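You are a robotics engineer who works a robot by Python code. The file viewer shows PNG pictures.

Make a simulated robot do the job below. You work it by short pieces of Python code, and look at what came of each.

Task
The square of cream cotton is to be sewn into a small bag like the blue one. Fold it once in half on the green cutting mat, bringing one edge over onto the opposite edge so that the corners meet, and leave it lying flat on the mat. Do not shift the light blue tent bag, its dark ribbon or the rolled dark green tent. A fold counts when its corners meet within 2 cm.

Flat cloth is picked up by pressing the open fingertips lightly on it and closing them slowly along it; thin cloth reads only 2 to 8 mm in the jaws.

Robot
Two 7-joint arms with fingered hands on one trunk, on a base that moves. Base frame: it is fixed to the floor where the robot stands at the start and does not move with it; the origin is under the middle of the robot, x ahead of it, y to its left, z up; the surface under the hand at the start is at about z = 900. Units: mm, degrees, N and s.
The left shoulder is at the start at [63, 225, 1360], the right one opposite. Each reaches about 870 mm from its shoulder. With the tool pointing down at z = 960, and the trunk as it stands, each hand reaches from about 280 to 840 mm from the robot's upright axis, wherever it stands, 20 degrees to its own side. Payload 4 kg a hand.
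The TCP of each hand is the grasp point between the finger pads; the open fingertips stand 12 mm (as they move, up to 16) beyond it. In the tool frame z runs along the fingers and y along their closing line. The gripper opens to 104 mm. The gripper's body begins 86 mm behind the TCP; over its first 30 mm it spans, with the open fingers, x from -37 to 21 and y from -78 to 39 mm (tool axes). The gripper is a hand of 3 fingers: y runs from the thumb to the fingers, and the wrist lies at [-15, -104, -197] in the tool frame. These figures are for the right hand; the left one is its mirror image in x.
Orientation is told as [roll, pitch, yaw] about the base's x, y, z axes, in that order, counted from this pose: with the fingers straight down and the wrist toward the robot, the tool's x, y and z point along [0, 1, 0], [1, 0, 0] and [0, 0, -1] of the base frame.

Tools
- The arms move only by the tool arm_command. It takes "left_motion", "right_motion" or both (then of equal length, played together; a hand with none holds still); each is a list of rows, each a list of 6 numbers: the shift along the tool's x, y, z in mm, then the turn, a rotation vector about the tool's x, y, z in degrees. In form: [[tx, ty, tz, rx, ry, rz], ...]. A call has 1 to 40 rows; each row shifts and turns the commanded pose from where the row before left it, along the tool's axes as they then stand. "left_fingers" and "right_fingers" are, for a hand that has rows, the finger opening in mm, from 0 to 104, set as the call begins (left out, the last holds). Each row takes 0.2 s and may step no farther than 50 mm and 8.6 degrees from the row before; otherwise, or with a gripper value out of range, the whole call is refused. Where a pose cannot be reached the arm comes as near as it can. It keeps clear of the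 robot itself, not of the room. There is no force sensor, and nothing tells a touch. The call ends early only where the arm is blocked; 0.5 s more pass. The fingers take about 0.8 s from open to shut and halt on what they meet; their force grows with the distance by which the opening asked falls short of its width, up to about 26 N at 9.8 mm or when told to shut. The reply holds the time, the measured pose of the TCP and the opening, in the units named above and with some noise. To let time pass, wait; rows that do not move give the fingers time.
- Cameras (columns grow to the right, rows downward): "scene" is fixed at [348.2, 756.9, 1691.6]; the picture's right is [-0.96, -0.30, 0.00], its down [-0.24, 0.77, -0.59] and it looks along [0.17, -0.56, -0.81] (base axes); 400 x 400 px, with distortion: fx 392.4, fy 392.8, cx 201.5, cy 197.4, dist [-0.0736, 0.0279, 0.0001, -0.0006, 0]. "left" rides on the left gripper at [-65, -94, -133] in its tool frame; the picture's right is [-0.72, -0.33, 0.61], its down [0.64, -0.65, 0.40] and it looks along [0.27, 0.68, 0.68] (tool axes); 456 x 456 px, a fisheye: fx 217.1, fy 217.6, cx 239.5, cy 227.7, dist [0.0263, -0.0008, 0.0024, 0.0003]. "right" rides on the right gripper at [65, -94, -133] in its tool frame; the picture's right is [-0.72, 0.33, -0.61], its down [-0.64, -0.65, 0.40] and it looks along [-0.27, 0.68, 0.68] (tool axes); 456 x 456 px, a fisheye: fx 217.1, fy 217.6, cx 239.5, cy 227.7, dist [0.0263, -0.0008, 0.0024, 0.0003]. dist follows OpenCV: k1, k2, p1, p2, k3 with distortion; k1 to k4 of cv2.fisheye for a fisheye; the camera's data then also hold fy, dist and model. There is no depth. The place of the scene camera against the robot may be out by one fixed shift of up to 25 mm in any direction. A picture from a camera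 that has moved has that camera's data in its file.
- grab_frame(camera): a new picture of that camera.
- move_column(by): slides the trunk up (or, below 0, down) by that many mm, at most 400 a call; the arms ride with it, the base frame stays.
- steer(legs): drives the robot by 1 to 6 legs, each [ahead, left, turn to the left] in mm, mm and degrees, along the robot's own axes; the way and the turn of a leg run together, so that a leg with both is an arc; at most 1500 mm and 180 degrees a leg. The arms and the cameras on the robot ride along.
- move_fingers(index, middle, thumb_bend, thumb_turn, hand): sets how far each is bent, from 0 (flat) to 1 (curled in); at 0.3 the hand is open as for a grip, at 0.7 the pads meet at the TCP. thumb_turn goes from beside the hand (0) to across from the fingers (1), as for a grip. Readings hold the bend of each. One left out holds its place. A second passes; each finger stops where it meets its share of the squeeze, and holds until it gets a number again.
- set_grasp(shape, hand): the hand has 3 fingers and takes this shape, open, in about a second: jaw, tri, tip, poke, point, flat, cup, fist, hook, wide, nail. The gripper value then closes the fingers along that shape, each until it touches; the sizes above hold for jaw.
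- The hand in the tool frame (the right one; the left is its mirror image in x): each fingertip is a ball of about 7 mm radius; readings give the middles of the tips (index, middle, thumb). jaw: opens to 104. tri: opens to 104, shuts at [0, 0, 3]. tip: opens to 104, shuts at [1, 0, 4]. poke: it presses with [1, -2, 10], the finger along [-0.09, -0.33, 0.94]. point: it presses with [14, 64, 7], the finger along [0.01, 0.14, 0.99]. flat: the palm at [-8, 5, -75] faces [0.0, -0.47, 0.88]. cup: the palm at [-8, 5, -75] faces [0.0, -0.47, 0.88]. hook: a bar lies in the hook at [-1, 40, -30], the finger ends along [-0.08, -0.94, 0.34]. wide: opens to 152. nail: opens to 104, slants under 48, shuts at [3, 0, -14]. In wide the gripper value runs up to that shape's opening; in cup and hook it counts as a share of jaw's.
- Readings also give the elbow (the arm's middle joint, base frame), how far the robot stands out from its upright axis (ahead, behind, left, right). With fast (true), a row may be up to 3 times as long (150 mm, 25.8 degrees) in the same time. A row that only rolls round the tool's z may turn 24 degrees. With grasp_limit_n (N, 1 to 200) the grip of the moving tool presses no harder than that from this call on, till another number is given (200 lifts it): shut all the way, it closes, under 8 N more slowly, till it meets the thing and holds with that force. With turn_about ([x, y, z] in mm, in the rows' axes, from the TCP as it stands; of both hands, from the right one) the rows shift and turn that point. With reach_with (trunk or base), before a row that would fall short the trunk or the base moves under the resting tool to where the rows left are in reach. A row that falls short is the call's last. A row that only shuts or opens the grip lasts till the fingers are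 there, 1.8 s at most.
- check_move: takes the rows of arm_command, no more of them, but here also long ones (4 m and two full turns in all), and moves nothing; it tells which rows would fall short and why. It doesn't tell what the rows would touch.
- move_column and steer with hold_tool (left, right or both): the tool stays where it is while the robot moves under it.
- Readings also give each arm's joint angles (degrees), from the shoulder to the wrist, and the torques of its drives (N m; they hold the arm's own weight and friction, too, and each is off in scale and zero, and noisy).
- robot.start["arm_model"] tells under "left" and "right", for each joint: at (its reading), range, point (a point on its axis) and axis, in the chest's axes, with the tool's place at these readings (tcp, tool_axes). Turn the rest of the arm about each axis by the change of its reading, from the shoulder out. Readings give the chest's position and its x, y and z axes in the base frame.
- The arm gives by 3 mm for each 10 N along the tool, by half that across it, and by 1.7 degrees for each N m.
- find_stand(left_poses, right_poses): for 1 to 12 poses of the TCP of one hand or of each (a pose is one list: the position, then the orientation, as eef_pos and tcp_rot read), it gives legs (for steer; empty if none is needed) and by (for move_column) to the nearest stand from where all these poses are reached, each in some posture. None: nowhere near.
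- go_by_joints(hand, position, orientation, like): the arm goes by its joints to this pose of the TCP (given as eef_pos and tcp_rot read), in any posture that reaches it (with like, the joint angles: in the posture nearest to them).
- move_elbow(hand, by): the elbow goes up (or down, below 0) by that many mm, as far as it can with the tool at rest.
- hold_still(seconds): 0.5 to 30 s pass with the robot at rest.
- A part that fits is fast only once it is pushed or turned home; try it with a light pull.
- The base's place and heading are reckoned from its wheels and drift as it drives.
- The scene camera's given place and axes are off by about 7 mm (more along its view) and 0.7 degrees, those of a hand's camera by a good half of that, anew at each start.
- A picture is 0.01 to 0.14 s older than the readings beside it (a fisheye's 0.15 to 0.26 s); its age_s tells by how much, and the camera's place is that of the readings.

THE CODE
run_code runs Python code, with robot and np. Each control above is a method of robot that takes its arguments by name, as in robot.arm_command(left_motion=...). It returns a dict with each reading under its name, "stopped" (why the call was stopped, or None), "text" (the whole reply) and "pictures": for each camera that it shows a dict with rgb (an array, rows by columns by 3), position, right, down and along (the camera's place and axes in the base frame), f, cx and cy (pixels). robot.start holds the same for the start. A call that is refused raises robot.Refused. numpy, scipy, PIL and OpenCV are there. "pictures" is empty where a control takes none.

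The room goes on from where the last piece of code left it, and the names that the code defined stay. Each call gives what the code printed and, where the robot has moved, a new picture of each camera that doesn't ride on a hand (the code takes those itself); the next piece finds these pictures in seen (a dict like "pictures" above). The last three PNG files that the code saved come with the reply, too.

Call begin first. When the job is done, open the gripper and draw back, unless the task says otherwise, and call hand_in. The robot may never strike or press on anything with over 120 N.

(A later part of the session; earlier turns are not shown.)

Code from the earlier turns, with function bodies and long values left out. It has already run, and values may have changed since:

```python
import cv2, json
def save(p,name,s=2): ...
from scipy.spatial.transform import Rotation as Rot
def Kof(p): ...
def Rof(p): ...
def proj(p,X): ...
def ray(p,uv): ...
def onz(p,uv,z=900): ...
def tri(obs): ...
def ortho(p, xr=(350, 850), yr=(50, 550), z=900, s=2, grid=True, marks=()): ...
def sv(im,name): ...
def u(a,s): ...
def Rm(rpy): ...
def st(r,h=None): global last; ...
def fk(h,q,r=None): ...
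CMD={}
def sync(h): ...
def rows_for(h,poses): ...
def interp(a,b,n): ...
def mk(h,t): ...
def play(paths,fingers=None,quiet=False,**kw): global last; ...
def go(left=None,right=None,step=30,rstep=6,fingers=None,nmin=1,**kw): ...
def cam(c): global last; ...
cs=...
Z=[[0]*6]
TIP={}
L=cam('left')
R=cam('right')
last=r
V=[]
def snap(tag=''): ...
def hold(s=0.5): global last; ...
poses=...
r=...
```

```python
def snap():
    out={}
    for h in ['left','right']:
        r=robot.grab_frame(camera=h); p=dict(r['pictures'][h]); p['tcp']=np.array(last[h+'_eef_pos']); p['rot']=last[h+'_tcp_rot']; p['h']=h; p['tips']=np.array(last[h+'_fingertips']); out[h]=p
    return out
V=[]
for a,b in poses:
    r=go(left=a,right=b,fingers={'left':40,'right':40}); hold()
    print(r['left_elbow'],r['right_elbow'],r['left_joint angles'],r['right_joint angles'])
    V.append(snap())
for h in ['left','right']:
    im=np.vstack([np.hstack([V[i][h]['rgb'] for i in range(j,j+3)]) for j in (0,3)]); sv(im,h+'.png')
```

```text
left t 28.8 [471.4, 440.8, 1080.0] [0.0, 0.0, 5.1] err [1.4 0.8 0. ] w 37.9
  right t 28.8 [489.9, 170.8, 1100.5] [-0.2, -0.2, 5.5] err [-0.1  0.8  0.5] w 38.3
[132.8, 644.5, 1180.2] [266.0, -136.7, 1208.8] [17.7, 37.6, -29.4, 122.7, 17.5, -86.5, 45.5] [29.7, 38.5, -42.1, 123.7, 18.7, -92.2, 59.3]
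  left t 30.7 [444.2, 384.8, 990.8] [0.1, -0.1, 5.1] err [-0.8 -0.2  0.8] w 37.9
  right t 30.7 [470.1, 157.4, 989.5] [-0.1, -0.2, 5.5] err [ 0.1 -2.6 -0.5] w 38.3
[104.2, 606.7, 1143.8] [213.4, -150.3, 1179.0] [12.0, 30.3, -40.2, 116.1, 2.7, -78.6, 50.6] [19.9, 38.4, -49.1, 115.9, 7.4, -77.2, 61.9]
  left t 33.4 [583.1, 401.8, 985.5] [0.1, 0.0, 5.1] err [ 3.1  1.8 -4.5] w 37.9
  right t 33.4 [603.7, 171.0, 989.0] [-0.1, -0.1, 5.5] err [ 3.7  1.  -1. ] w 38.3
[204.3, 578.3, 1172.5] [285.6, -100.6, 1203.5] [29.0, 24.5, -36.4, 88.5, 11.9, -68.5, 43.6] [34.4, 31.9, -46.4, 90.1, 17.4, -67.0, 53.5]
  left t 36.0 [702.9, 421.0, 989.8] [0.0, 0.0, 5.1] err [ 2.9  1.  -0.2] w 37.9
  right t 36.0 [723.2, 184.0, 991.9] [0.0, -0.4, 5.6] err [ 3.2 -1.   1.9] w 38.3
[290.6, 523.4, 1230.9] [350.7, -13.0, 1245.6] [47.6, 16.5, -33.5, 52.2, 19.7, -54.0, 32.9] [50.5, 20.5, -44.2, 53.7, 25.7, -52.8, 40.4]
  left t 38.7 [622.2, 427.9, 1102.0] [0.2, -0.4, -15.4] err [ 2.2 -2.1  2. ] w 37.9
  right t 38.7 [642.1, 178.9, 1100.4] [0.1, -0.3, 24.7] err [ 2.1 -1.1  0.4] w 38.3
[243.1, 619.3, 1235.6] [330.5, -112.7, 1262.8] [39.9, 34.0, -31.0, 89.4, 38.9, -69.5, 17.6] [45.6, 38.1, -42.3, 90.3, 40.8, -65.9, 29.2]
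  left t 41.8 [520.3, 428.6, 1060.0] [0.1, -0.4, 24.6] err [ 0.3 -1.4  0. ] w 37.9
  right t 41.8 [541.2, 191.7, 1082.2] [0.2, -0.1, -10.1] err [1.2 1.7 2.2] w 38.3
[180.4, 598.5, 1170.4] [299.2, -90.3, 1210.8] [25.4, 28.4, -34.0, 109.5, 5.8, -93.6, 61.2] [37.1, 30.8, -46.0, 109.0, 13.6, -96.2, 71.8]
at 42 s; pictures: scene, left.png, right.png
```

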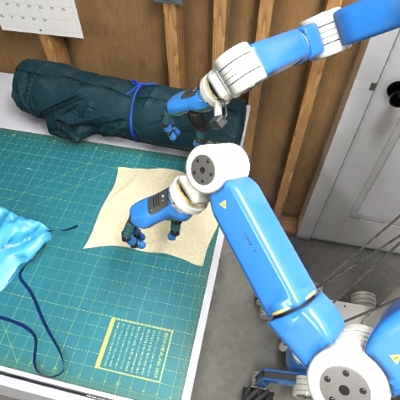

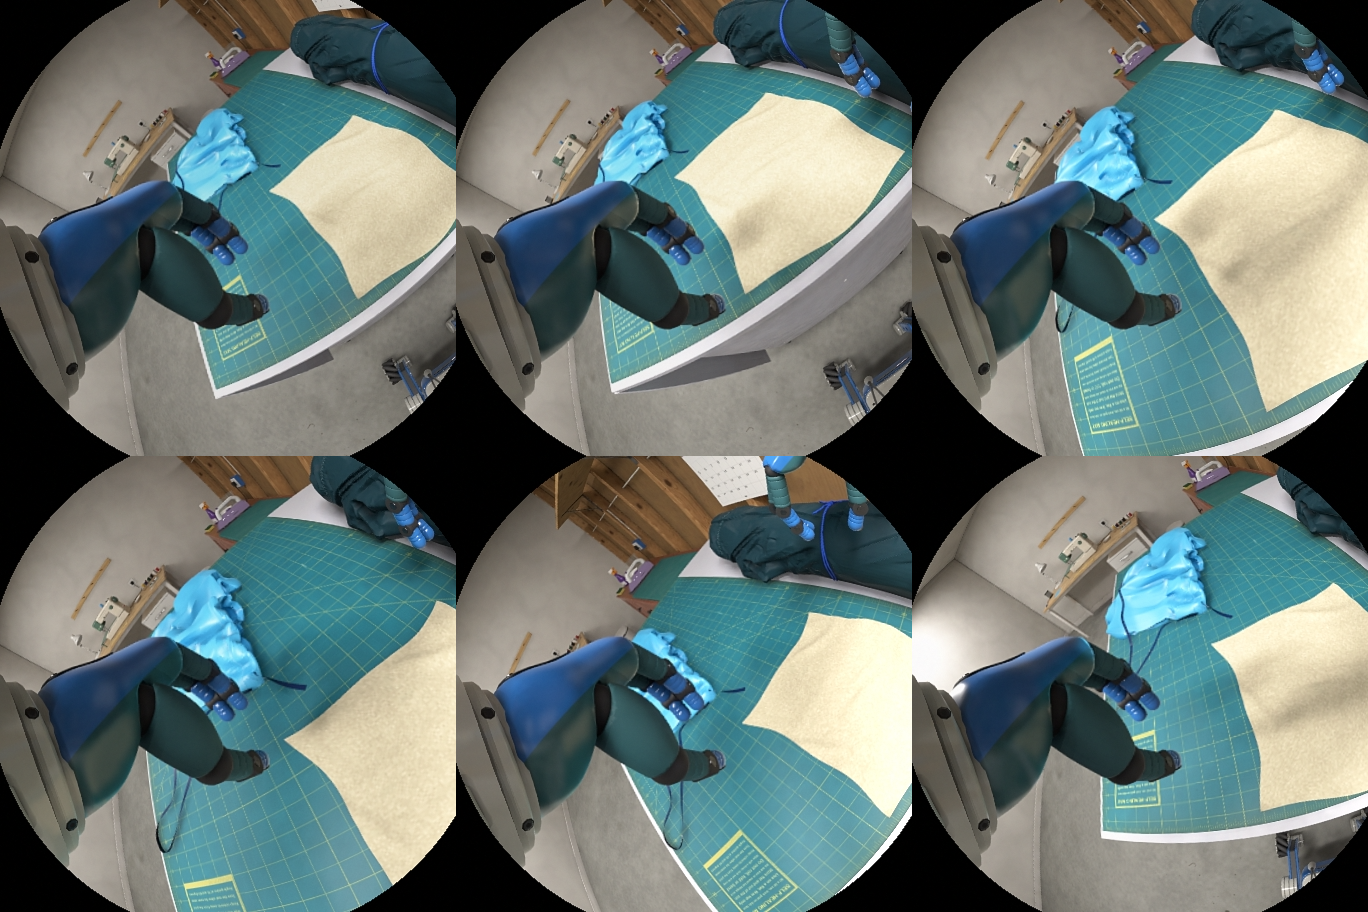

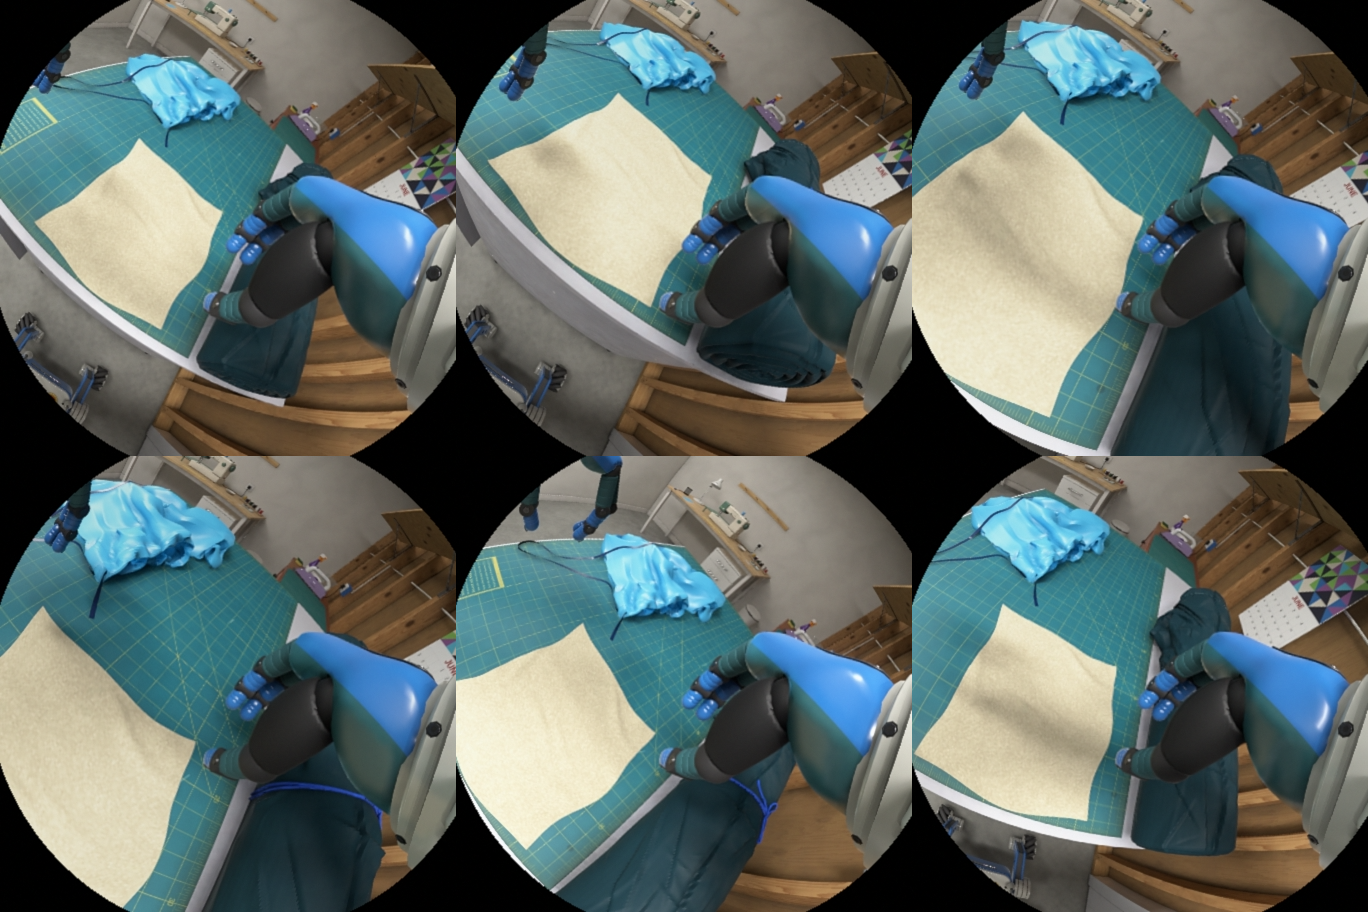

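```python
from scipy.optimize import least_squares
def cmask(p,s=4):
    im=cv2.resize(p['rgb'],None,fx=s,fy=s,interpolation=cv2.INTER_CUBIC).astype(int)
    m=((im[...,0]>135)&(im[...,0]-im[...,2]>8)&(im[...,1]>125)).astype(np.uint8)
    n,lab,stt,_=cv2.connectedComponentsWithStats(m)
    k=lab[tuple((np.clip(proj(p,[[660,290,900]])[0][::-1],0,p['rgb'].shape[0]-1)*s).astype(int))]
    if k==0: k=1+np.argmax(stt[1:,4])
    return (lab==k).astype(np.uint8)
def contour(p,s=4):
    c,_=cv2.findContours(cmask(p,s),cv2.RETR_EXTERNAL,cv2.CHAIN_APPROX_NONE)
    return (max(c,key=len)[:,0,:]+.5)/s-.5
C0={'fL':(712,426),'fR':(738,178),'nR':(461,140),'nL':(439,389)}
DIR={'fL':(1,1),'fR':(1,-1),'nR':(-1,-1),'nL':(-1,1)}
obs=[]
for i,v in enumerate(V):
    for h in v:
        p=v[h]; c=contour(p); X=onz(p,c,900); s=''
        for k,q in C0.items():
            uv=proj(p,[[*q,900]])[0]
            if np.hypot(uv[0]-228,uv[1]-228)>232 or uv.min()<6 or uv.max()>450: continue
            near=np.linalg.norm(X[:,:2]-q,axis=1)<25
            if near.sum()<10: continue
            j=np.argmax(np.where(near,X[:,:2]@np.array(DIR[k]),-1e9)); obs.append((i,h,k,c[j])); s+=f' {k}{X[j,:2].round(1)}'
        print(i,h,s)
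def corr(p,c):
    q=dict(p); Rc=Rof(p); q['position']=p['position']+Rc.T@c[:3]
    Rn=Rot.from_rotvec(np.radians(c[3:6])).as_matrix()@Rc
    q['right'],q['down'],q['along']=Rn; return q
ks=list(C0)
def res(x):
    cal={'left':x[:6],'right':x[6:12]}; out=[]
    for i,h,k,uv in obs:
        j=ks.index(k); out+=list((proj(corr(V[i][h],cal[h]),[[x[13+2*j],x[14+2*j],x[12]]])[0]-uv)/0.8)
    sg=np.array([2.5]*3+[0.3]*3)
    return np.r_[out,x[:6]/sg,x[6:12]/sg]
x0=np.r_[np.zeros(12),900,np.ravel([C0[k] for k in ks])]
sol=least_squares(res,x0,loss='soft_l1'); x=sol.x
print(x[:6].round(2),x[6:12].round(2),x[12],x[13:].reshape(4,2).round(1),np.sqrt(np.mean(sol.fun[:-12]**2))*.8)
print(np.sqrt(np.diag(np.linalg.inv(sol.jac.T@sol.jac))).round(1))
CAL={'left':x[:6],'right':x[6:12]}
```

```text
0 left  fL[719.2 419.6] fR[742.  174.5] nL[444.3 387.6]
0 right  fL[706.6 422.6] fR[732.8 184.5] nR[461.2 143.5] nL[437.3 391.3]
1 left  fL[718.4 422. ] fR[743.7 175.8] nL[444.1 389.9]
1 right  fL[706.7 423.3] fR[733.8 182.7] nR[462.3 143.4] nL[439.7 393.5]
2 left  fL[716.4 423.8] fR[740.3 176.8] nL[439.2 391.1]
2 right  fL[706.8 424.8] fR[733.4 184. ] nR[460.4 143.4]
3 left  fL[714.  424.3] fR[736.2 175.5]
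3 right  fL[709.3 426.7] fR[734. 180.]
4 left  fL[714.8 424.1] fR[739.3 175.5]
4 right  fL[707.7 423.7] fR[733. 180.] nR[459.3 141.7]
5 left  fL[715.8 421.5] fR[738.4 175. ] nL[440.3 388.4]
5 right  fL[707.2 425.8] fR[733.3 184.7] nR[460.6 145.7]
[ 0.24 -1.21  2.13  0.13  0.19  0.24] [ 3.11 -1.17  1.31 -0.31 -0.38 -0.25] 905.4546986822463 [[712.8 422.1]
 [736.9 181. ]
 [465.9 143.6]
 [443.5 388.4]] 0.5193864738564996
[1.8 1.8 2.1 0.2 0.2 0.2 2.5 1.8 1.9 0.2 0.3 0.2 2.6 1.5 1.5 1.6 1.6 1.6
 1.8 1.4 1.4]
at 42 s; pictures: none, as the robot has not moved
```

```python
CN={k:x[13+2*j:15+2*j].copy() for j,k in enumerate(ks)}
def jac(h,r):
    q=np.array(r[h+'_joint angles']); p0=fk(h,q,r); J=[]
    for i in range(7):
        d=q.copy(); d[i]+=0.01; p1=fk(h,d,r)
        J.append(np.r_[(p1[0]-p0[0])/1000,Rot.from_matrix(p1[1]@p0[1].T).as_rotvec()]/np.radians(0.01))
    return np.array(J).T
def avg(h,n=3):
    rs=[hold(0.5) for _ in range(n)]
    return {k:np.mean([r[h+'_'+k] for r in rs],0) for k in ['eef_pos','tcp_rot','joint torques','fingertips','bend','gripper_width','joint angles']}
go(left=([490,470,950],[0,0,5.5]),right=([490,170,1000],[0,0,5.5]))
go(left=([490,470,926],None),step=10)
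a0=avg('left'); J=jac('left',last)
for z in [924,922,920,918,916,914,912,910]:
    go(left=([490,470,z],None),quiet=True); a=avg('left')
    F=np.linalg.lstsq(J[:3].T,a['joint torques']-a0['joint torques'],rcond=None)[0]
    print(z,a['eef_pos'].round(1),a['tcp_rot'].round(1),'F',F.round(1),a['fingertips'][:,1:].round(1).tolist(),a['joint torques'].round(2))
    if abs(F[2])>7 or a['eef_pos'][2]-z>a0['eef_pos'][2]-926+2.5: break
L=cam('left');save(L,'left.png')
```

```text
left t 43.9 [492.5, 469.4, 948.8] [0.1, -0.4, 5.3] err [ 2.5 -0.6 -1.2] w 37.9
  right t 43.9 [493.3, 172.2, 999.6] [0.0, -0.2, 5.6] err [ 3.3  2.2 -0.4] w 38.3
  left t 45.4 [491.7, 470.8, 925.6] [0.1, -0.4, 5.4] err [ 1.7  0.8 -0.4] w 37.9
924 [492.2 470.3 923.8] [ 0.1 -0.4  5.4] F [-0.2 -0.2  0.1] [[27.0, 4.3], [27.5, 4.4], [-28.2, 2.7]] [15.71  4.61  4.93  3.7  -0.36  0.46  0.09]
922 [492.9 469.9 922.8] [ 0.1 -0.4  5.4] F [-1.3 -0.1  1. ] [[27.0, 4.3], [27.5, 4.4], [-28.2, 2.7]] [15.45  4.7   5.01  3.91 -0.39  0.48  0.11]
920 [493.8 468.9 921.4] [ 0.1 -0.4  5.4] F [-0.8 -0.   0.5] [[27.0, 4.3], [27.5, 4.4], [-28.2, 2.7]] [15.58  4.78  4.89  3.76 -0.33  0.46  0.12]
918 [491.9 470.1 918.6] [ 0.1 -0.4  5.4] F [-0.1 -0.2 -0.3] [[27.0, 4.3], [27.5, 4.4], [-28.2, 2.7]] [15.72  4.74  4.65  3.58 -0.34  0.48  0.1 ]
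916 [493.7 470.2 916.9] [ 0.1 -0.4  5.4] F [-0.5  0.   0.4] [[27.0, 4.3], [27.5, 4.4], [-28.2, 2.7]] [15.68  4.77  5.01  3.71 -0.37  0.46  0.09]
914 [493.4 469.5 914.7] [ 0.1 -0.4  5.4] F [-1.  -0.2  0.9] [[27.0, 4.3], [27.5, 4.4], [-28.2, 2.7]] [15.69  4.68  4.86  3.92 -0.34  0.47  0.1 ]
912 [492.8 470.7 914.5] [ 0.1 -0.4  5.3] F [-2.8 -0.2 -1. ] [[26.6, 3.9], [27.1, 3.5], [-28.2, 2.7]] [13.71  4.61  4.13  3.25 -0.11  0.29  0.08]
910 [493.  470.7 914.3] [ 0.1 -0.4  5.3] F [-3.8 -0.5 -3. ] [[27.0, 3.7], [27.5, 3.8], [-28.2, 2.7]] [12.21  4.35  3.44  2.68  0.19  0.15  0.09]
at 64 s; pictures: scene, left.png
```

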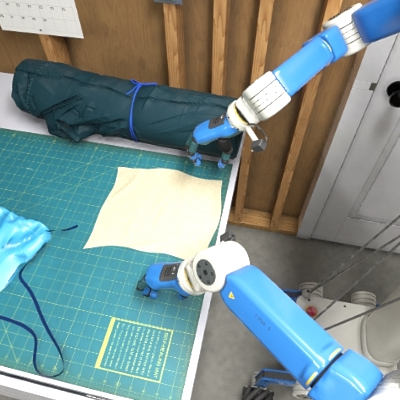

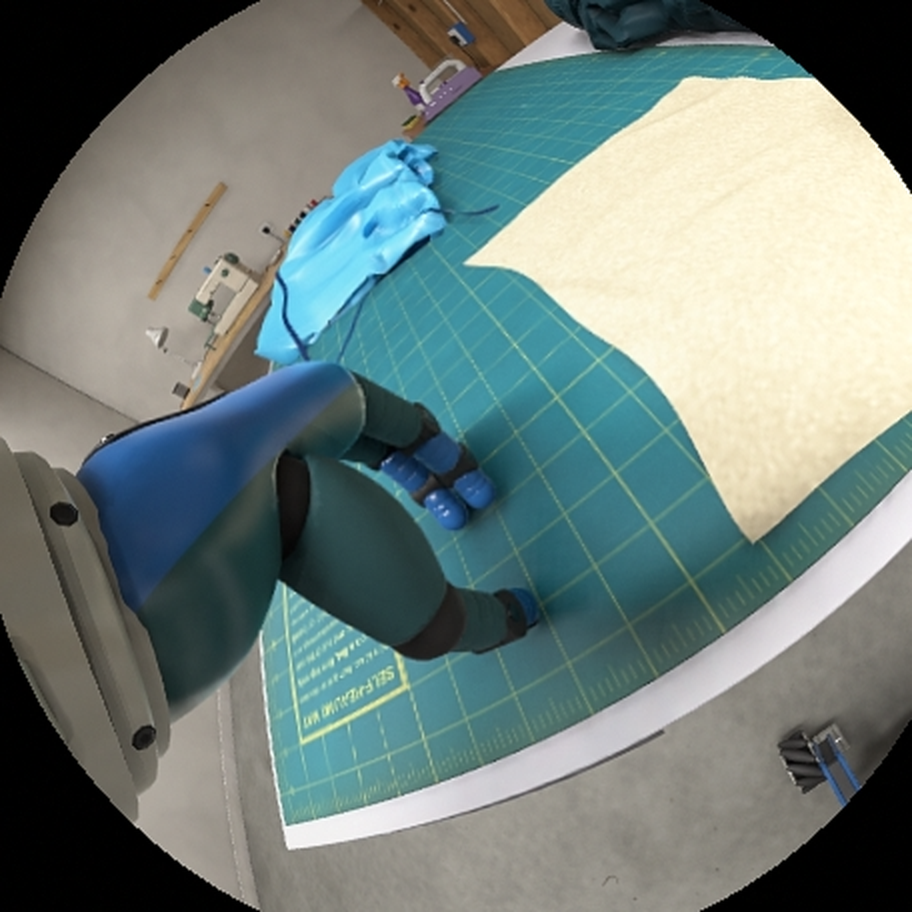

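```python
go(left=([490,470,940],None),step=10)
def cc(p): return corr(p,CAL[p['h']])
def tipsw(p): return p['tcp']+p['tips']@Rm(p['rot']).T
def servo(T,n=1,**kw):
    # T: hand->target measured pos ; corrects by the averaged offset
    for _ in range(n):
        rs=[hold(0.5) for _ in range(3)]
        a={}
        for h,t in T.items():
            m=np.mean([r[h+'_eef_pos'] for r in rs],0); a[h]=(CMD[h][0]+np.array(t)-m,None)
        go(**a,quiet=True)
go(left=([464,372,930],[0,-1.2,3]),right=([484,161,930],[0,-1.4,7]),fingers={'left':28,'right':28},step=20)
servo({'left':[464,372,928],'right':[484,161,928]}); hold()
v=snap()
def zoom(p,c,r=60,s=5,z=905,marks=None):
    q=cc(p) if 'h' in p else p
    return ortho(q,(int(c[0]-r),int(c[0]+r)),(int(c[1]-r),int(c[1]+r)),z,s,marks=tipsw(p) if (marks is None and 'h' in p) else (marks if marks is not None else ()))
sv(np.hstack([zoom(v['left'],(464,372)),zoom(v['right'],(484,161))]),'z.png')
sv(cv2.resize(np.hstack([v['left']['rgb'],v['right']['rgb']]),None,fx=1.7,fy=1.7,interpolation=cv2.INTER_CUBIC),'v.png')
for h in v: print(tipsw(v[h]).round(1))
```

```text
left t 64.6 [491.1, 470.2, 941.8] [0.1, -0.3, 5.2] err [1.1 0.2 1.8] w 40.2
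  left t 66.4 [465.1, 371.1, 930.7] [0.3, -1.2, 2.6] err [ 1.1 -0.9  0.7] w 28.8
  right t 66.4 [486.7, 159.9, 929.0] [0.3, -1.5, 7.0] err [ 2.7 -1.1 -1. ] w 28.5
[[486.1 367.6 925.3]
 [484.3 383.8 924.7]
 [442.6 371.2 925. ]]
[[506.8 171.3 924.7]
 [509.4 155.1 924.2]
 [464.  160.6 924.3]]
at 69 s; pictures: scene, z.png, v.png
```

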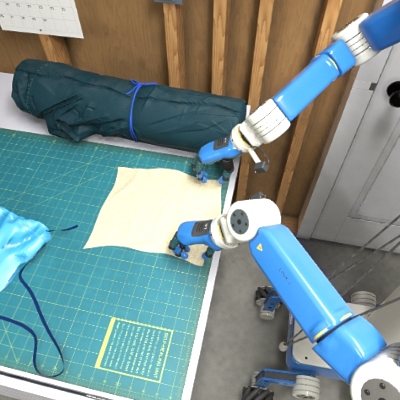

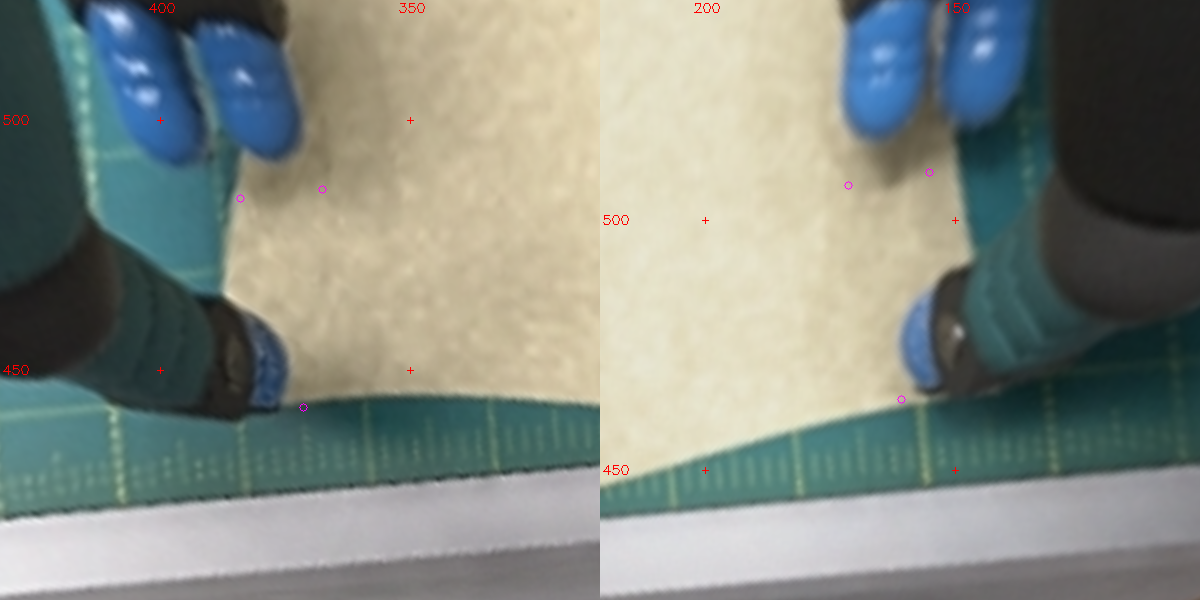

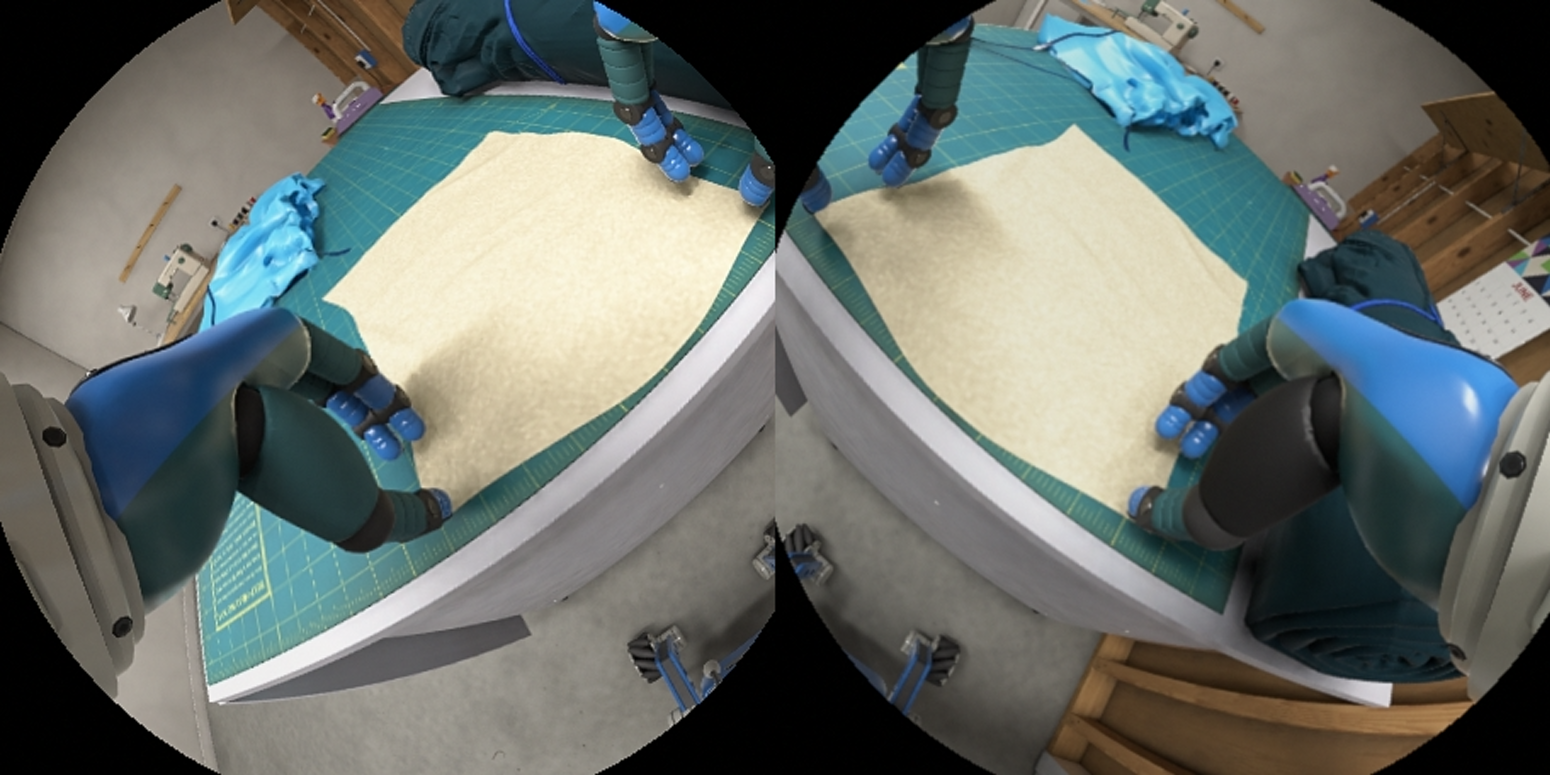

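```python
def look(p,X,fov=45,n=500,marks=()):
    q=cc(p) if 'h' in p else p
    a=np.array(X,float)-q['position']; a/=np.linalg.norm(a)
    rgt=np.cross(a,[0,0,1.]); rgt/=np.linalg.norm(rgt); dn=np.cross(a,rgt)
    f=n/2/np.tan(np.radians(fov/2)); g=(np.arange(n)-n/2+.5)/f; U,W=np.meshgrid(g,g)
    pts=q['position']+100*(a+U.reshape(-1,1)*rgt+W.reshape(-1,1)*dn)
    uv=proj(q,pts).astype(np.float32).reshape(n,n,2)
    im=cv2.remap(p['rgb'],uv[...,0],uv[...,1],cv2.INTER_CUBIC).copy()
    for m in marks:
        d=np.array(m)-q['position']; cv2.circle(im,(int(n/2+f*(d@rgt)/(d@a)),int(n/2+f*(d@dn)/(d@a))),3,(255,0,255),1)
    return im
def views(name='v.png',marks=False):
    v=snap(); l,r=v['left'],v['right']
    top=np.hstack([look(l,l['tcp'],42,marks=tipsw(l) if marks else ()),look(r,r['tcp'],42,marks=tipsw(r) if marks else ())])
    bot=np.hstack([look(r,l['tcp'],28,marks=tipsw(l) if marks else ()),look(l,r['tcp'],28,marks=tipsw(r) if marks else ())])
    sv(np.vstack([top,bot]),name); return v
def full(v,name='f.png'):
    sv(cv2.resize(np.hstack([v['left']['rgb'],v['right']['rgb']]),None,fx=1.7,fy=1.7,interpolation=cv2.INTER_CUBIC),name)
def rel(h,d,o=None): return (CMD[h][0]+np.array(d,float),o)
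def avg2(n=2):
    rs=[hold(0.5) for _ in range(n)]
    return {h:{k:np.mean([r[h+'_'+k] for r in rs],0) for k in ['eef_pos','tcp_rot','joint torques','fingertips','bend','gripper_width']} for h in ['left','right']}
def touch(hs,thr=2.5,dz=1.0,maxn=16,zmin=909):
    a0=avg2(3); Jz={h:jac(h,last)[2] for h in hs}; act=list(hs); out={}
    for i in range(maxn):
        go(**{h:rel(h,[0,0,-dz]) for h in act},quiet=True); a=avg2(2); s=''
        for h in list(act):
            F=-(a[h]['joint torques']-a0[h]['joint torques'])@Jz[h]/(Jz[h]@Jz[h])
            s+=f" {h} cmd {CMD[h][0][2]:.1f} z {a[h]['eef_pos'][2]:.1f} F {F:.1f} |"
            if F>thr or CMD[h][0][2]<zmin: act.remove(h)
        print(s)
        if not act: break
go(left=rel('left',[3,-1.5,-3],[0,-1.2,0]),right=rel('right',[3,0,-3]))
go(left=rel('left',[0,0,-4]),right=rel('right',[0,0,-4]))
touch(['left','right'],thr=3)
v=views(marks=True)
sv(np.hstack([zoom(v['left'],(464,372)),zoom(v['right'],(484,161))]),'z.png')
```

```text
left t 69.5 [467.0, 371.0, 925.3] [0.0, -1.7, -0.3] err [ 1.1 -0.2  1.2] w 28.8
  right t 69.5 [487.0, 162.7, 926.6] [0.3, -1.5, 7.0] err [2.5 0.7 0.9] w 28.5
  left t 70.2 [467.7, 370.1, 921.8] [0.1, -1.6, -0.3] err [ 1.8 -1.1  1.7] w 28.8
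  right t 70.2 [488.6, 161.7, 922.5] [0.4, -1.5, 7.0] err [ 4.1 -0.3  0.8] w 28.5
 left cmd 919.1 z 919.3 F -0.6 | right cmd 920.7 z 919.8 F -0.0 |
 left cmd 918.1 z 918.7 F -0.3 | right cmd 919.7 z 919.0 F -0.0 |
 left cmd 917.1 z 918.0 F -0.0 | right cmd 918.7 z 918.7 F -0.1 |
 left cmd 916.1 z 916.4 F -0.1 | right cmd 917.7 z 918.2 F 0.1 |
 left cmd 915.1 z 915.3 F -0.5 | right cmd 916.7 z 916.2 F 0.1 |
 left cmd 914.1 z 915.1 F -0.6 | right cmd 915.7 z 915.5 F 0.0 |
 left cmd 913.1 z 914.5 F 0.3 | right cmd 914.7 z 913.5 F 0.3 |
 left cmd 912.1 z 914.2 F 2.0 | right cmd 913.7 z 914.8 F 2.6 |
 left cmd 911.1 z 913.3 F 3.4 | right cmd 912.7 z 914.7 F 4.0 |
at 87 s; pictures: scene, v.png, z.png
```

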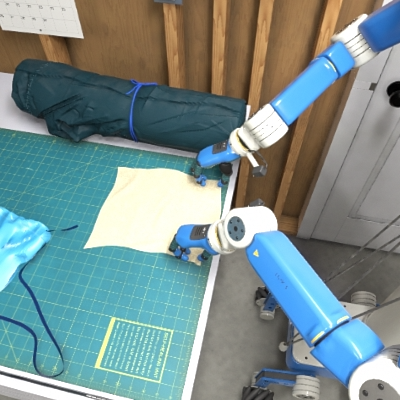

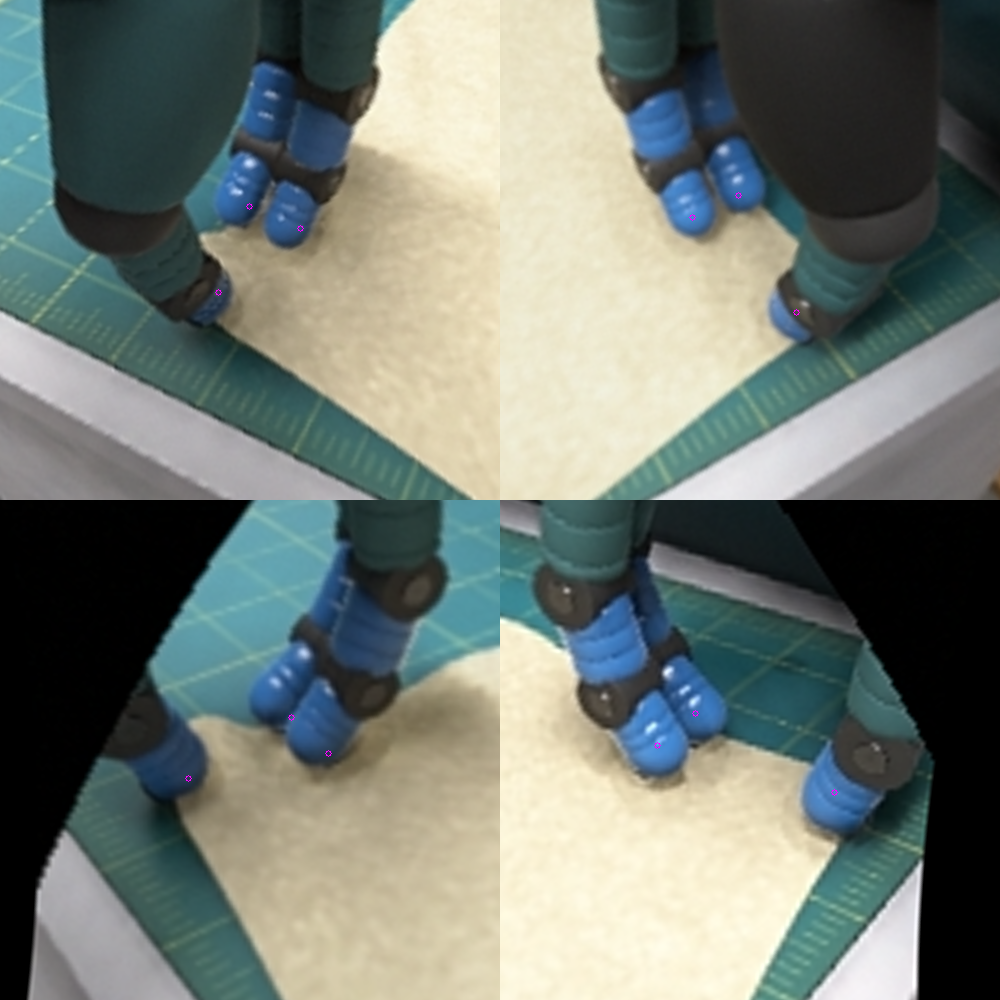

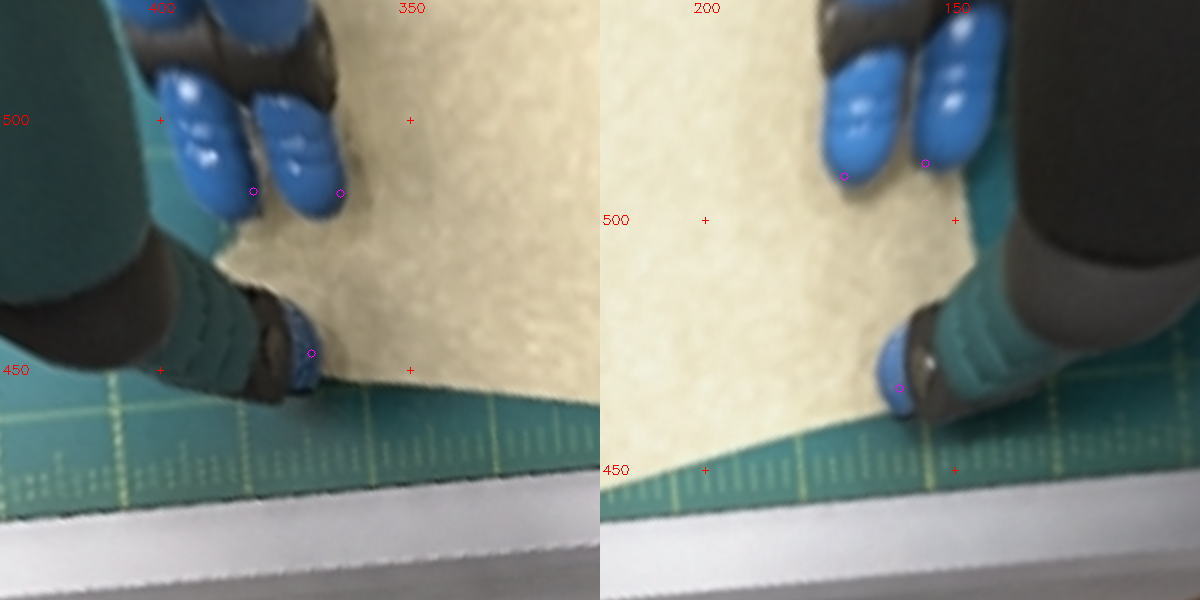

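```python
def rep():
    for h in ['left','right']: print(h,last[h+'_eef_pos'],last[h+'_tcp_rot'],'w',last[h+'_gripper_width'],last[h+'_fingertips'],last[h+'_bend'],last[h+'_joint torques'])
rep()
for w in [22,16]:
    go(left=rel('left',[2,0,0]),right=rel('right',[2.5,0.3,0]),fingers={'left':w,'right':w},nmin=2,quiet=True); rep()
v=views(marks=False)
```

```text
left [468.4, 369.8, 913.3] [0.0, -1.6, -0.2] w 21.9 [[-5.8, 16.9, 3.5], [11.5, 17.2, 4.6], [-0.2, -15.2, 1.7]] [0.62, 0.63, 0.62, 1.0] [12.59, 2.16, 3.19, 3.67, 0.13, 0.2, 0.06]
right [487.9, 163.6, 914.7] [0.3, -1.4, 7.0] w 28.9 [[5.8, 21.6, 3.8], [-10.6, 22.2, 4.2], [0.1, -21.8, 2.5]] [0.6, 0.59, 0.59, 1.0] [8.06, 3.27, 3.98, 4.72, -0.19, 0.0, -0.07]
left [469.7, 370.9, 914.3] [0.0, -1.6, -0.4] w 21.7 [[-6.5, 18.3, 4.3], [10.5, 18.1, 4.6], [0.1, -17.4, 2.1]] [0.62, 0.62, 0.62, 1.0] [11.39, 1.87, 2.74, 2.08, 0.21, 0.04, 0.05]
right [488.9, 162.5, 913.4] [0.2, -1.5, 7.1] w 18.3 [[5.0, 11.9, 2.0], [-11.7, 14.9, 2.5], [1.5, -9.1, -0.2]] [0.68, 0.65, 0.64, 1.0] [9.0, 3.39, 5.18, 5.8, -0.5, 0.06, -0.02]
left [470.1, 371.7, 912.8] [0.0, -1.5, -0.3] w 13.3 [[-6.2, 8.8, 2.4], [10.5, 11.1, 1.2], [-1.1, -5.2, -0.3]] [0.7, 0.68, 0.66, 1.0] [13.24, 1.9, 4.1, 3.45, -0.44, 0.33, 0.09]
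right [492.1, 163.5, 913.0] [0.2, -1.5, 7.1] w 16.2 [[5.7, 14.8, 3.6], [-11.3, 15.1, 4.1], [-0.3, -15.7, 3.5]] [0.64, 0.64, 0.63, 1.0] [7.65, 2.5, 3.8, 5.07, -0.11, -0.04, -0.07]
at 89 s; pictures: scene, v.png
```

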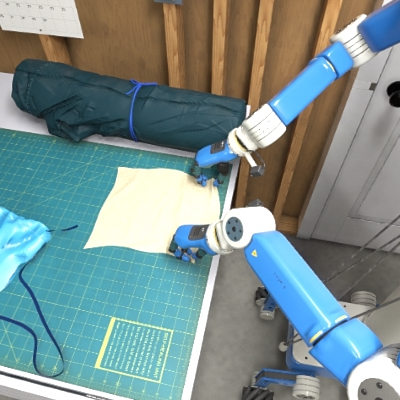

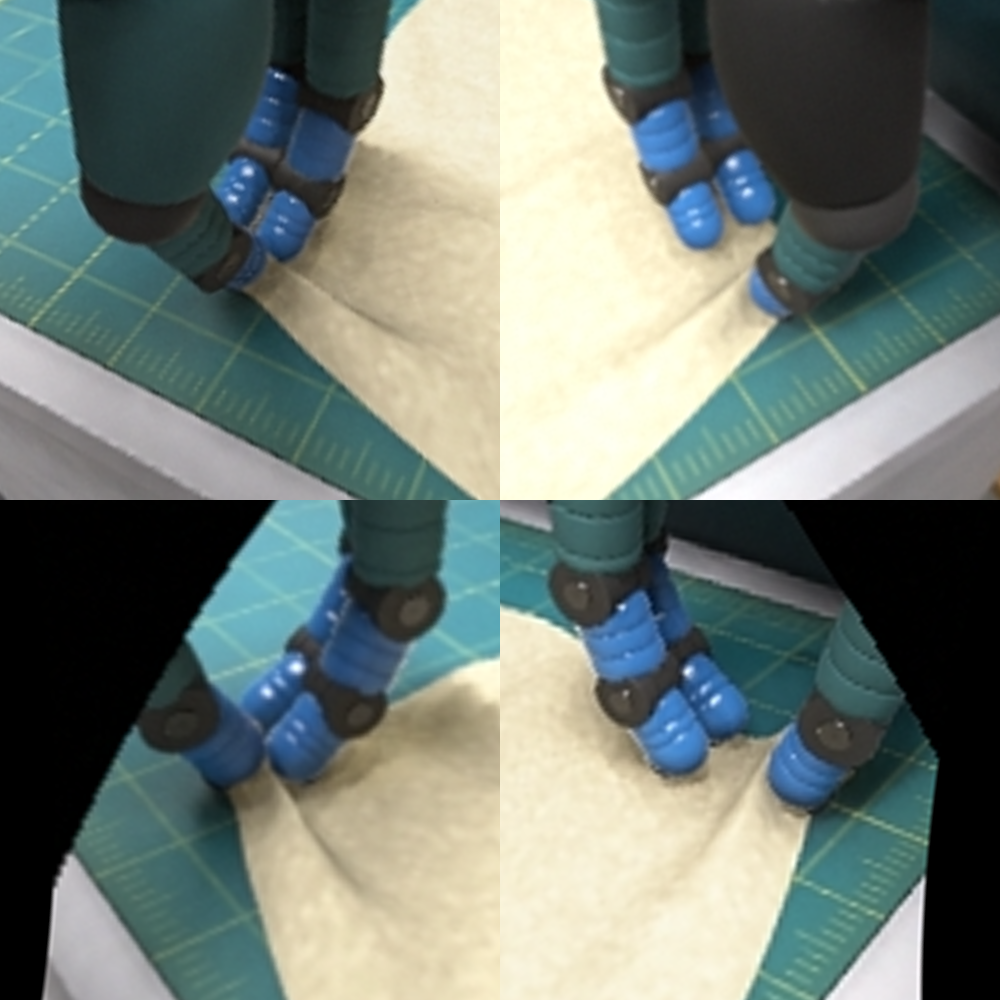

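```python
go(left=rel('left',[1,0,0]),right=rel('right',[2,0.2,0]),fingers={'left':8,'right':8},nmin=2,quiet=True); rep()
go(left=rel('left',[0,0,0]),right=rel('right',[1,0,0]),fingers={'left':0,'right':0},nmin=4,quiet=True); rep()
v=views('v0.png')
go(left=rel('left',[3,0,22]),right=rel('right',[3,0,22]),step=5,quiet=True); rep()
v=views(); full(v)
```

```text
left [472.7, 371.7, 912.9] [0.0, -1.7, -0.4] w 8.2 [[-6.8, 9.1, 3.2], [11.0, 8.7, 3.3], [0.0, -5.5, 0.9]] [0.7, 0.7, 0.73, 1.0] [13.94, 2.4, 3.83, 3.33, -0.21, 0.1, 0.01]
right [494.1, 164.6, 913.7] [0.2, -1.5, 7.1] w 9.7 [[6.0, 8.3, 2.7], [-10.0, 5.8, 1.6], [0.7, -3.9, -0.5]] [0.7, 0.71, 0.68, 1.0] [9.54, 3.45, 5.4, 5.91, -0.45, 0.17, -0.06]
left [472.5, 371.2, 913.2] [-0.2, -1.8, -0.3] w 1.6 [[-3.4, 9.0, 4.4], [10.4, 1.9, 0.7], [1.0, -3.9, 1.6]] [0.69, 0.72, 0.7, 1.0] [12.84, 3.03, 4.03, 2.79, -0.43, -0.18, -0.03]
right [495.4, 164.1, 913.2] [0.4, -1.6, 7.1] w 0.7 [[6.6, 6.3, 4.1], [-10.8, 4.7, 3.7], [-0.7, -1.7, 0.4]] [0.7, 0.71, 0.71, 1.0] [9.26, 3.89, 5.13, 5.37, -0.45, -0.07, -0.12]
left [475.2, 372.0, 934.1] [-0.1, -1.4, -0.2] w 1.4 [[-3.9, 9.4, 3.1], [10.4, 1.9, 0.7], [1.0, -3.9, 2.0]] [0.68, 0.72, 0.72, 1.0] [15.86, 3.03, 4.59, 3.97, -0.42, 0.29, 0.07]
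right [497.5, 163.0, 934.9] [0.2, -1.5, 7.1] w 0.0 [[7.9, 5.1, 3.8], [-12.6, 2.8, 3.4], [-0.8, -0.6, 0.9]] [0.7, 0.71, 0.73, 1.0] [10.23, 3.88, 5.75, 5.75, -0.49, 0.05, -0.11]
at 94 s; pictures: scene, v0.png, v.png, f.png
```

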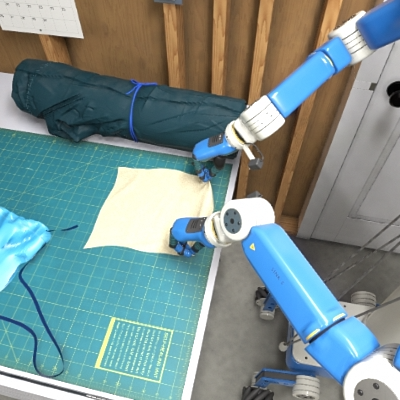

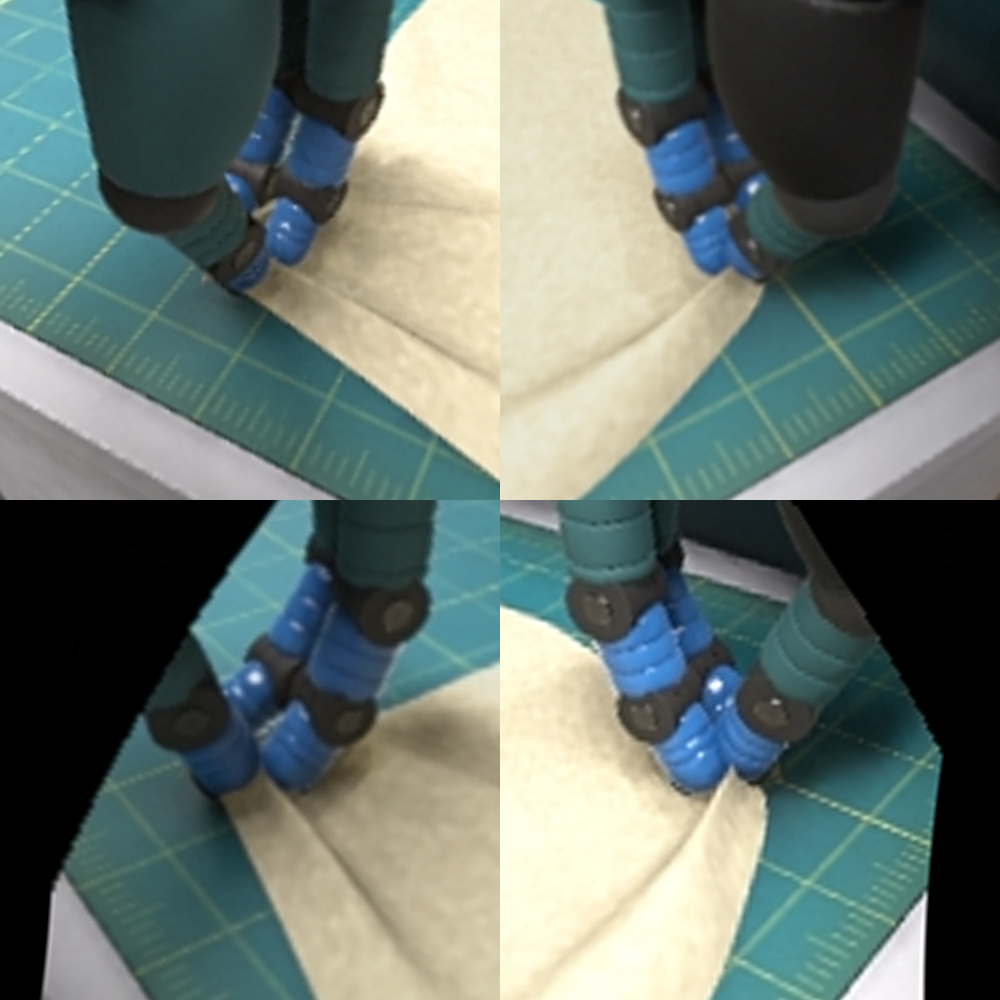

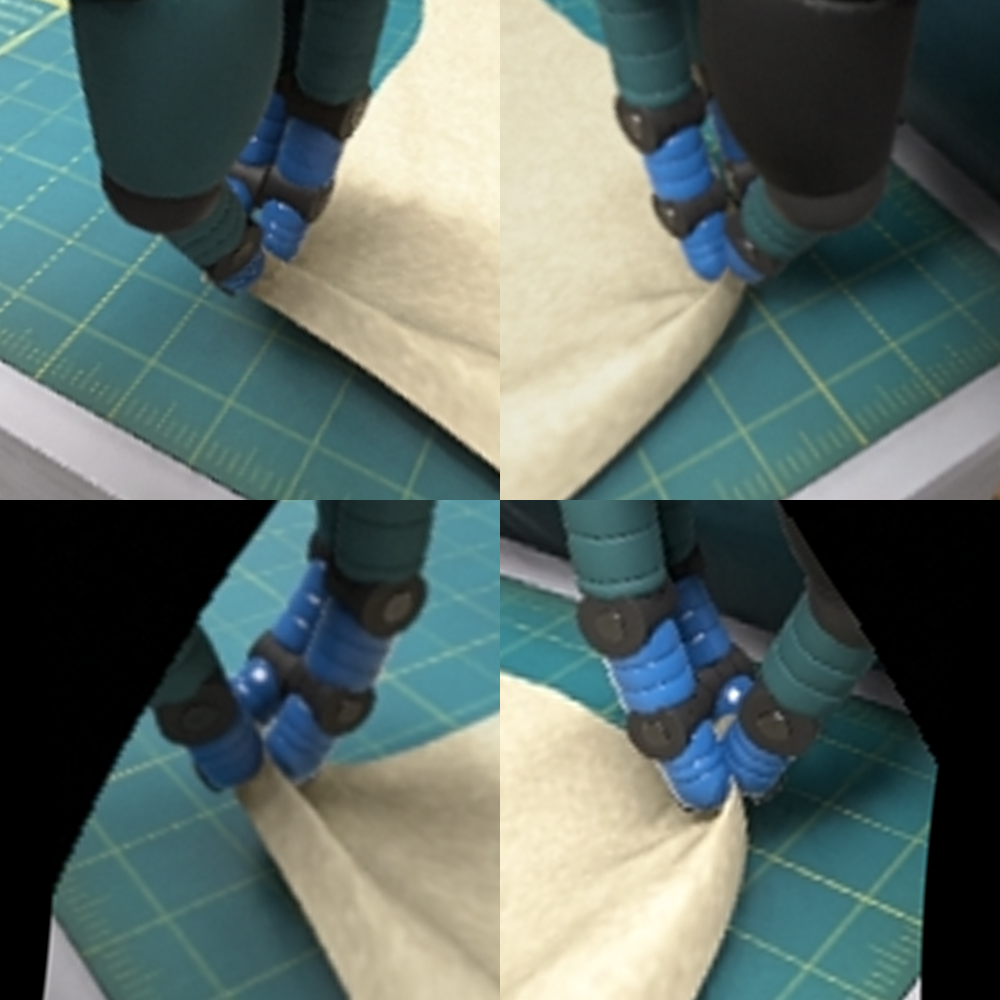

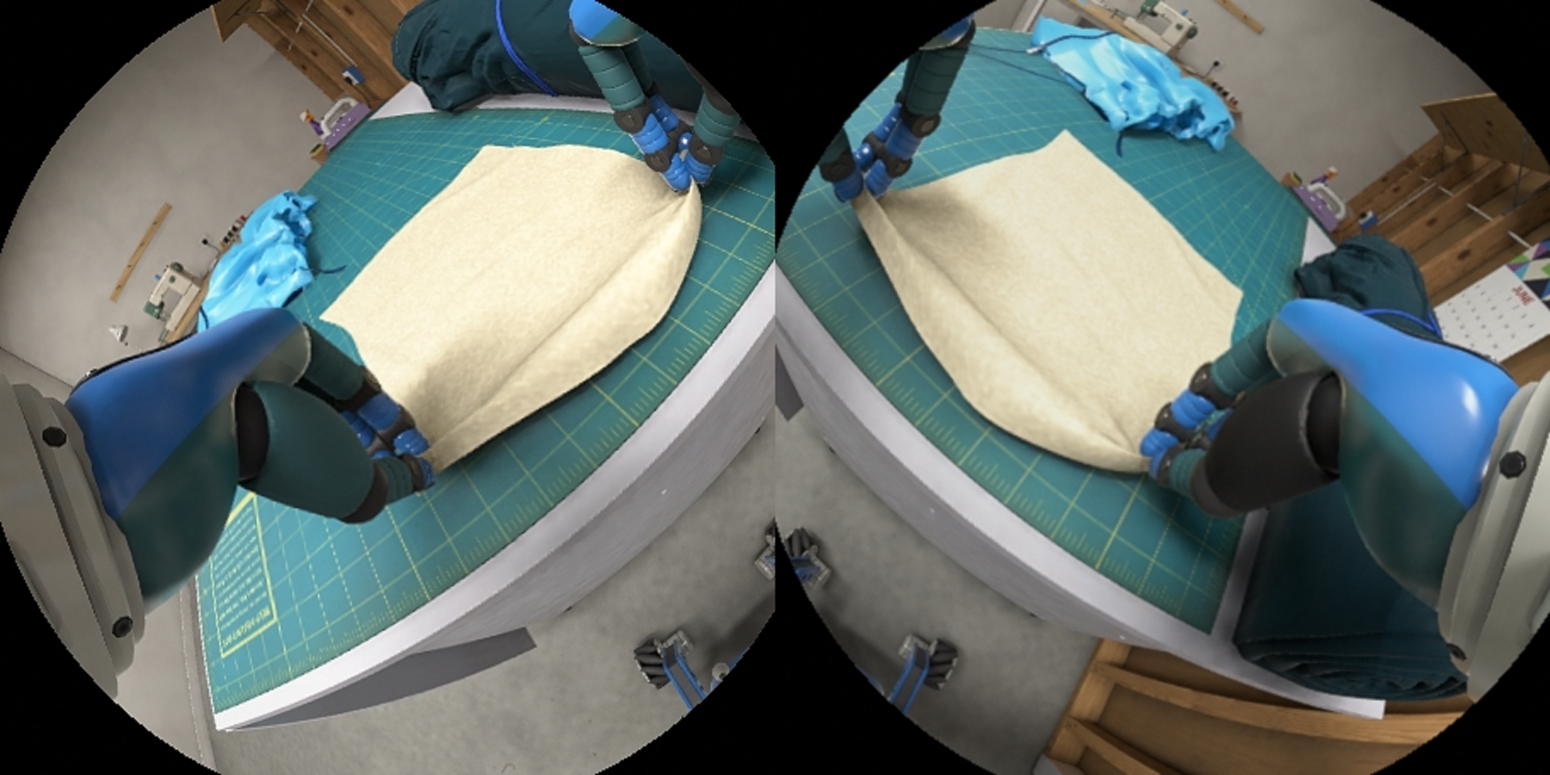

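```python
A={h:CMD[h][0].copy() for h in CMD}
offs={h:np.array(last[h+'_eef_pos'])-CMD[h][0] for h in CMD}; print(offs)
B={'left':np.array([675,396.6,0.]),'right':np.array([688,190.0,0.])}
Y0={'left':0,'right':7}; Y1={'left':13,'right':7.5}
def pathpose(h,s):
    p=A[h]+(B[h]-A[h])*s
    zc=np.interp(s,[0,.1,.25,.45,.6,.75,.88,1],[0,27,53,68,65,48,22,-7])
    p[2]=A[h][2]+zc
    return p,Rm([0,-1.3+16*s,Y0[h]+(Y1[h]-Y0[h])*s])
ss=np.linspace(0,0.6,19)[1:]
r=play({h:[pathpose(h,s) for s in ss] for h in ['left','right']}); hold(); rep()
v=views(); full(v)
```

```text
{'left': array([1.33333333, 0.76666667, 1.03333333]), 'right': array([2.03333333, 0.16666667, 0.16666667])}
  left t 100.1 [596.8, 384.6, 1000.0] [-0.1, 7.9, 7.3] err [ 2.3 -1.9  1.9] w 1.4
  right t 100.1 [613.0, 180.1, 1001.9] [0.3, 7.7, 7.3] err [2.  1.  2.2] w 0.0
left [597.0, 384.7, 999.7] [-0.1, 7.9, 7.3] w 1.4 [[-3.9, 9.4, 3.1], [10.4, 1.9, 0.7], [1.1, -4.0, 0.6]] [0.68, 0.72, 0.72, 1.0] [23.07, 3.09, 4.69, 3.57, -0.41, 0.3, 0.12]
right [613.1, 180.0, 1001.6] [0.3, 7.7, 7.3] w 0.0 [[7.2, 4.5, 4.1], [-12.6, 2.8, 3.4], [-2.0, 0.0, 1.1]] [0.7, 0.71, 0.74, 1.0] [14.09, 4.02, 6.45, 4.63, -0.41, 0.23, -0.07]
at 101 s; pictures: scene, v.png, f.png
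```

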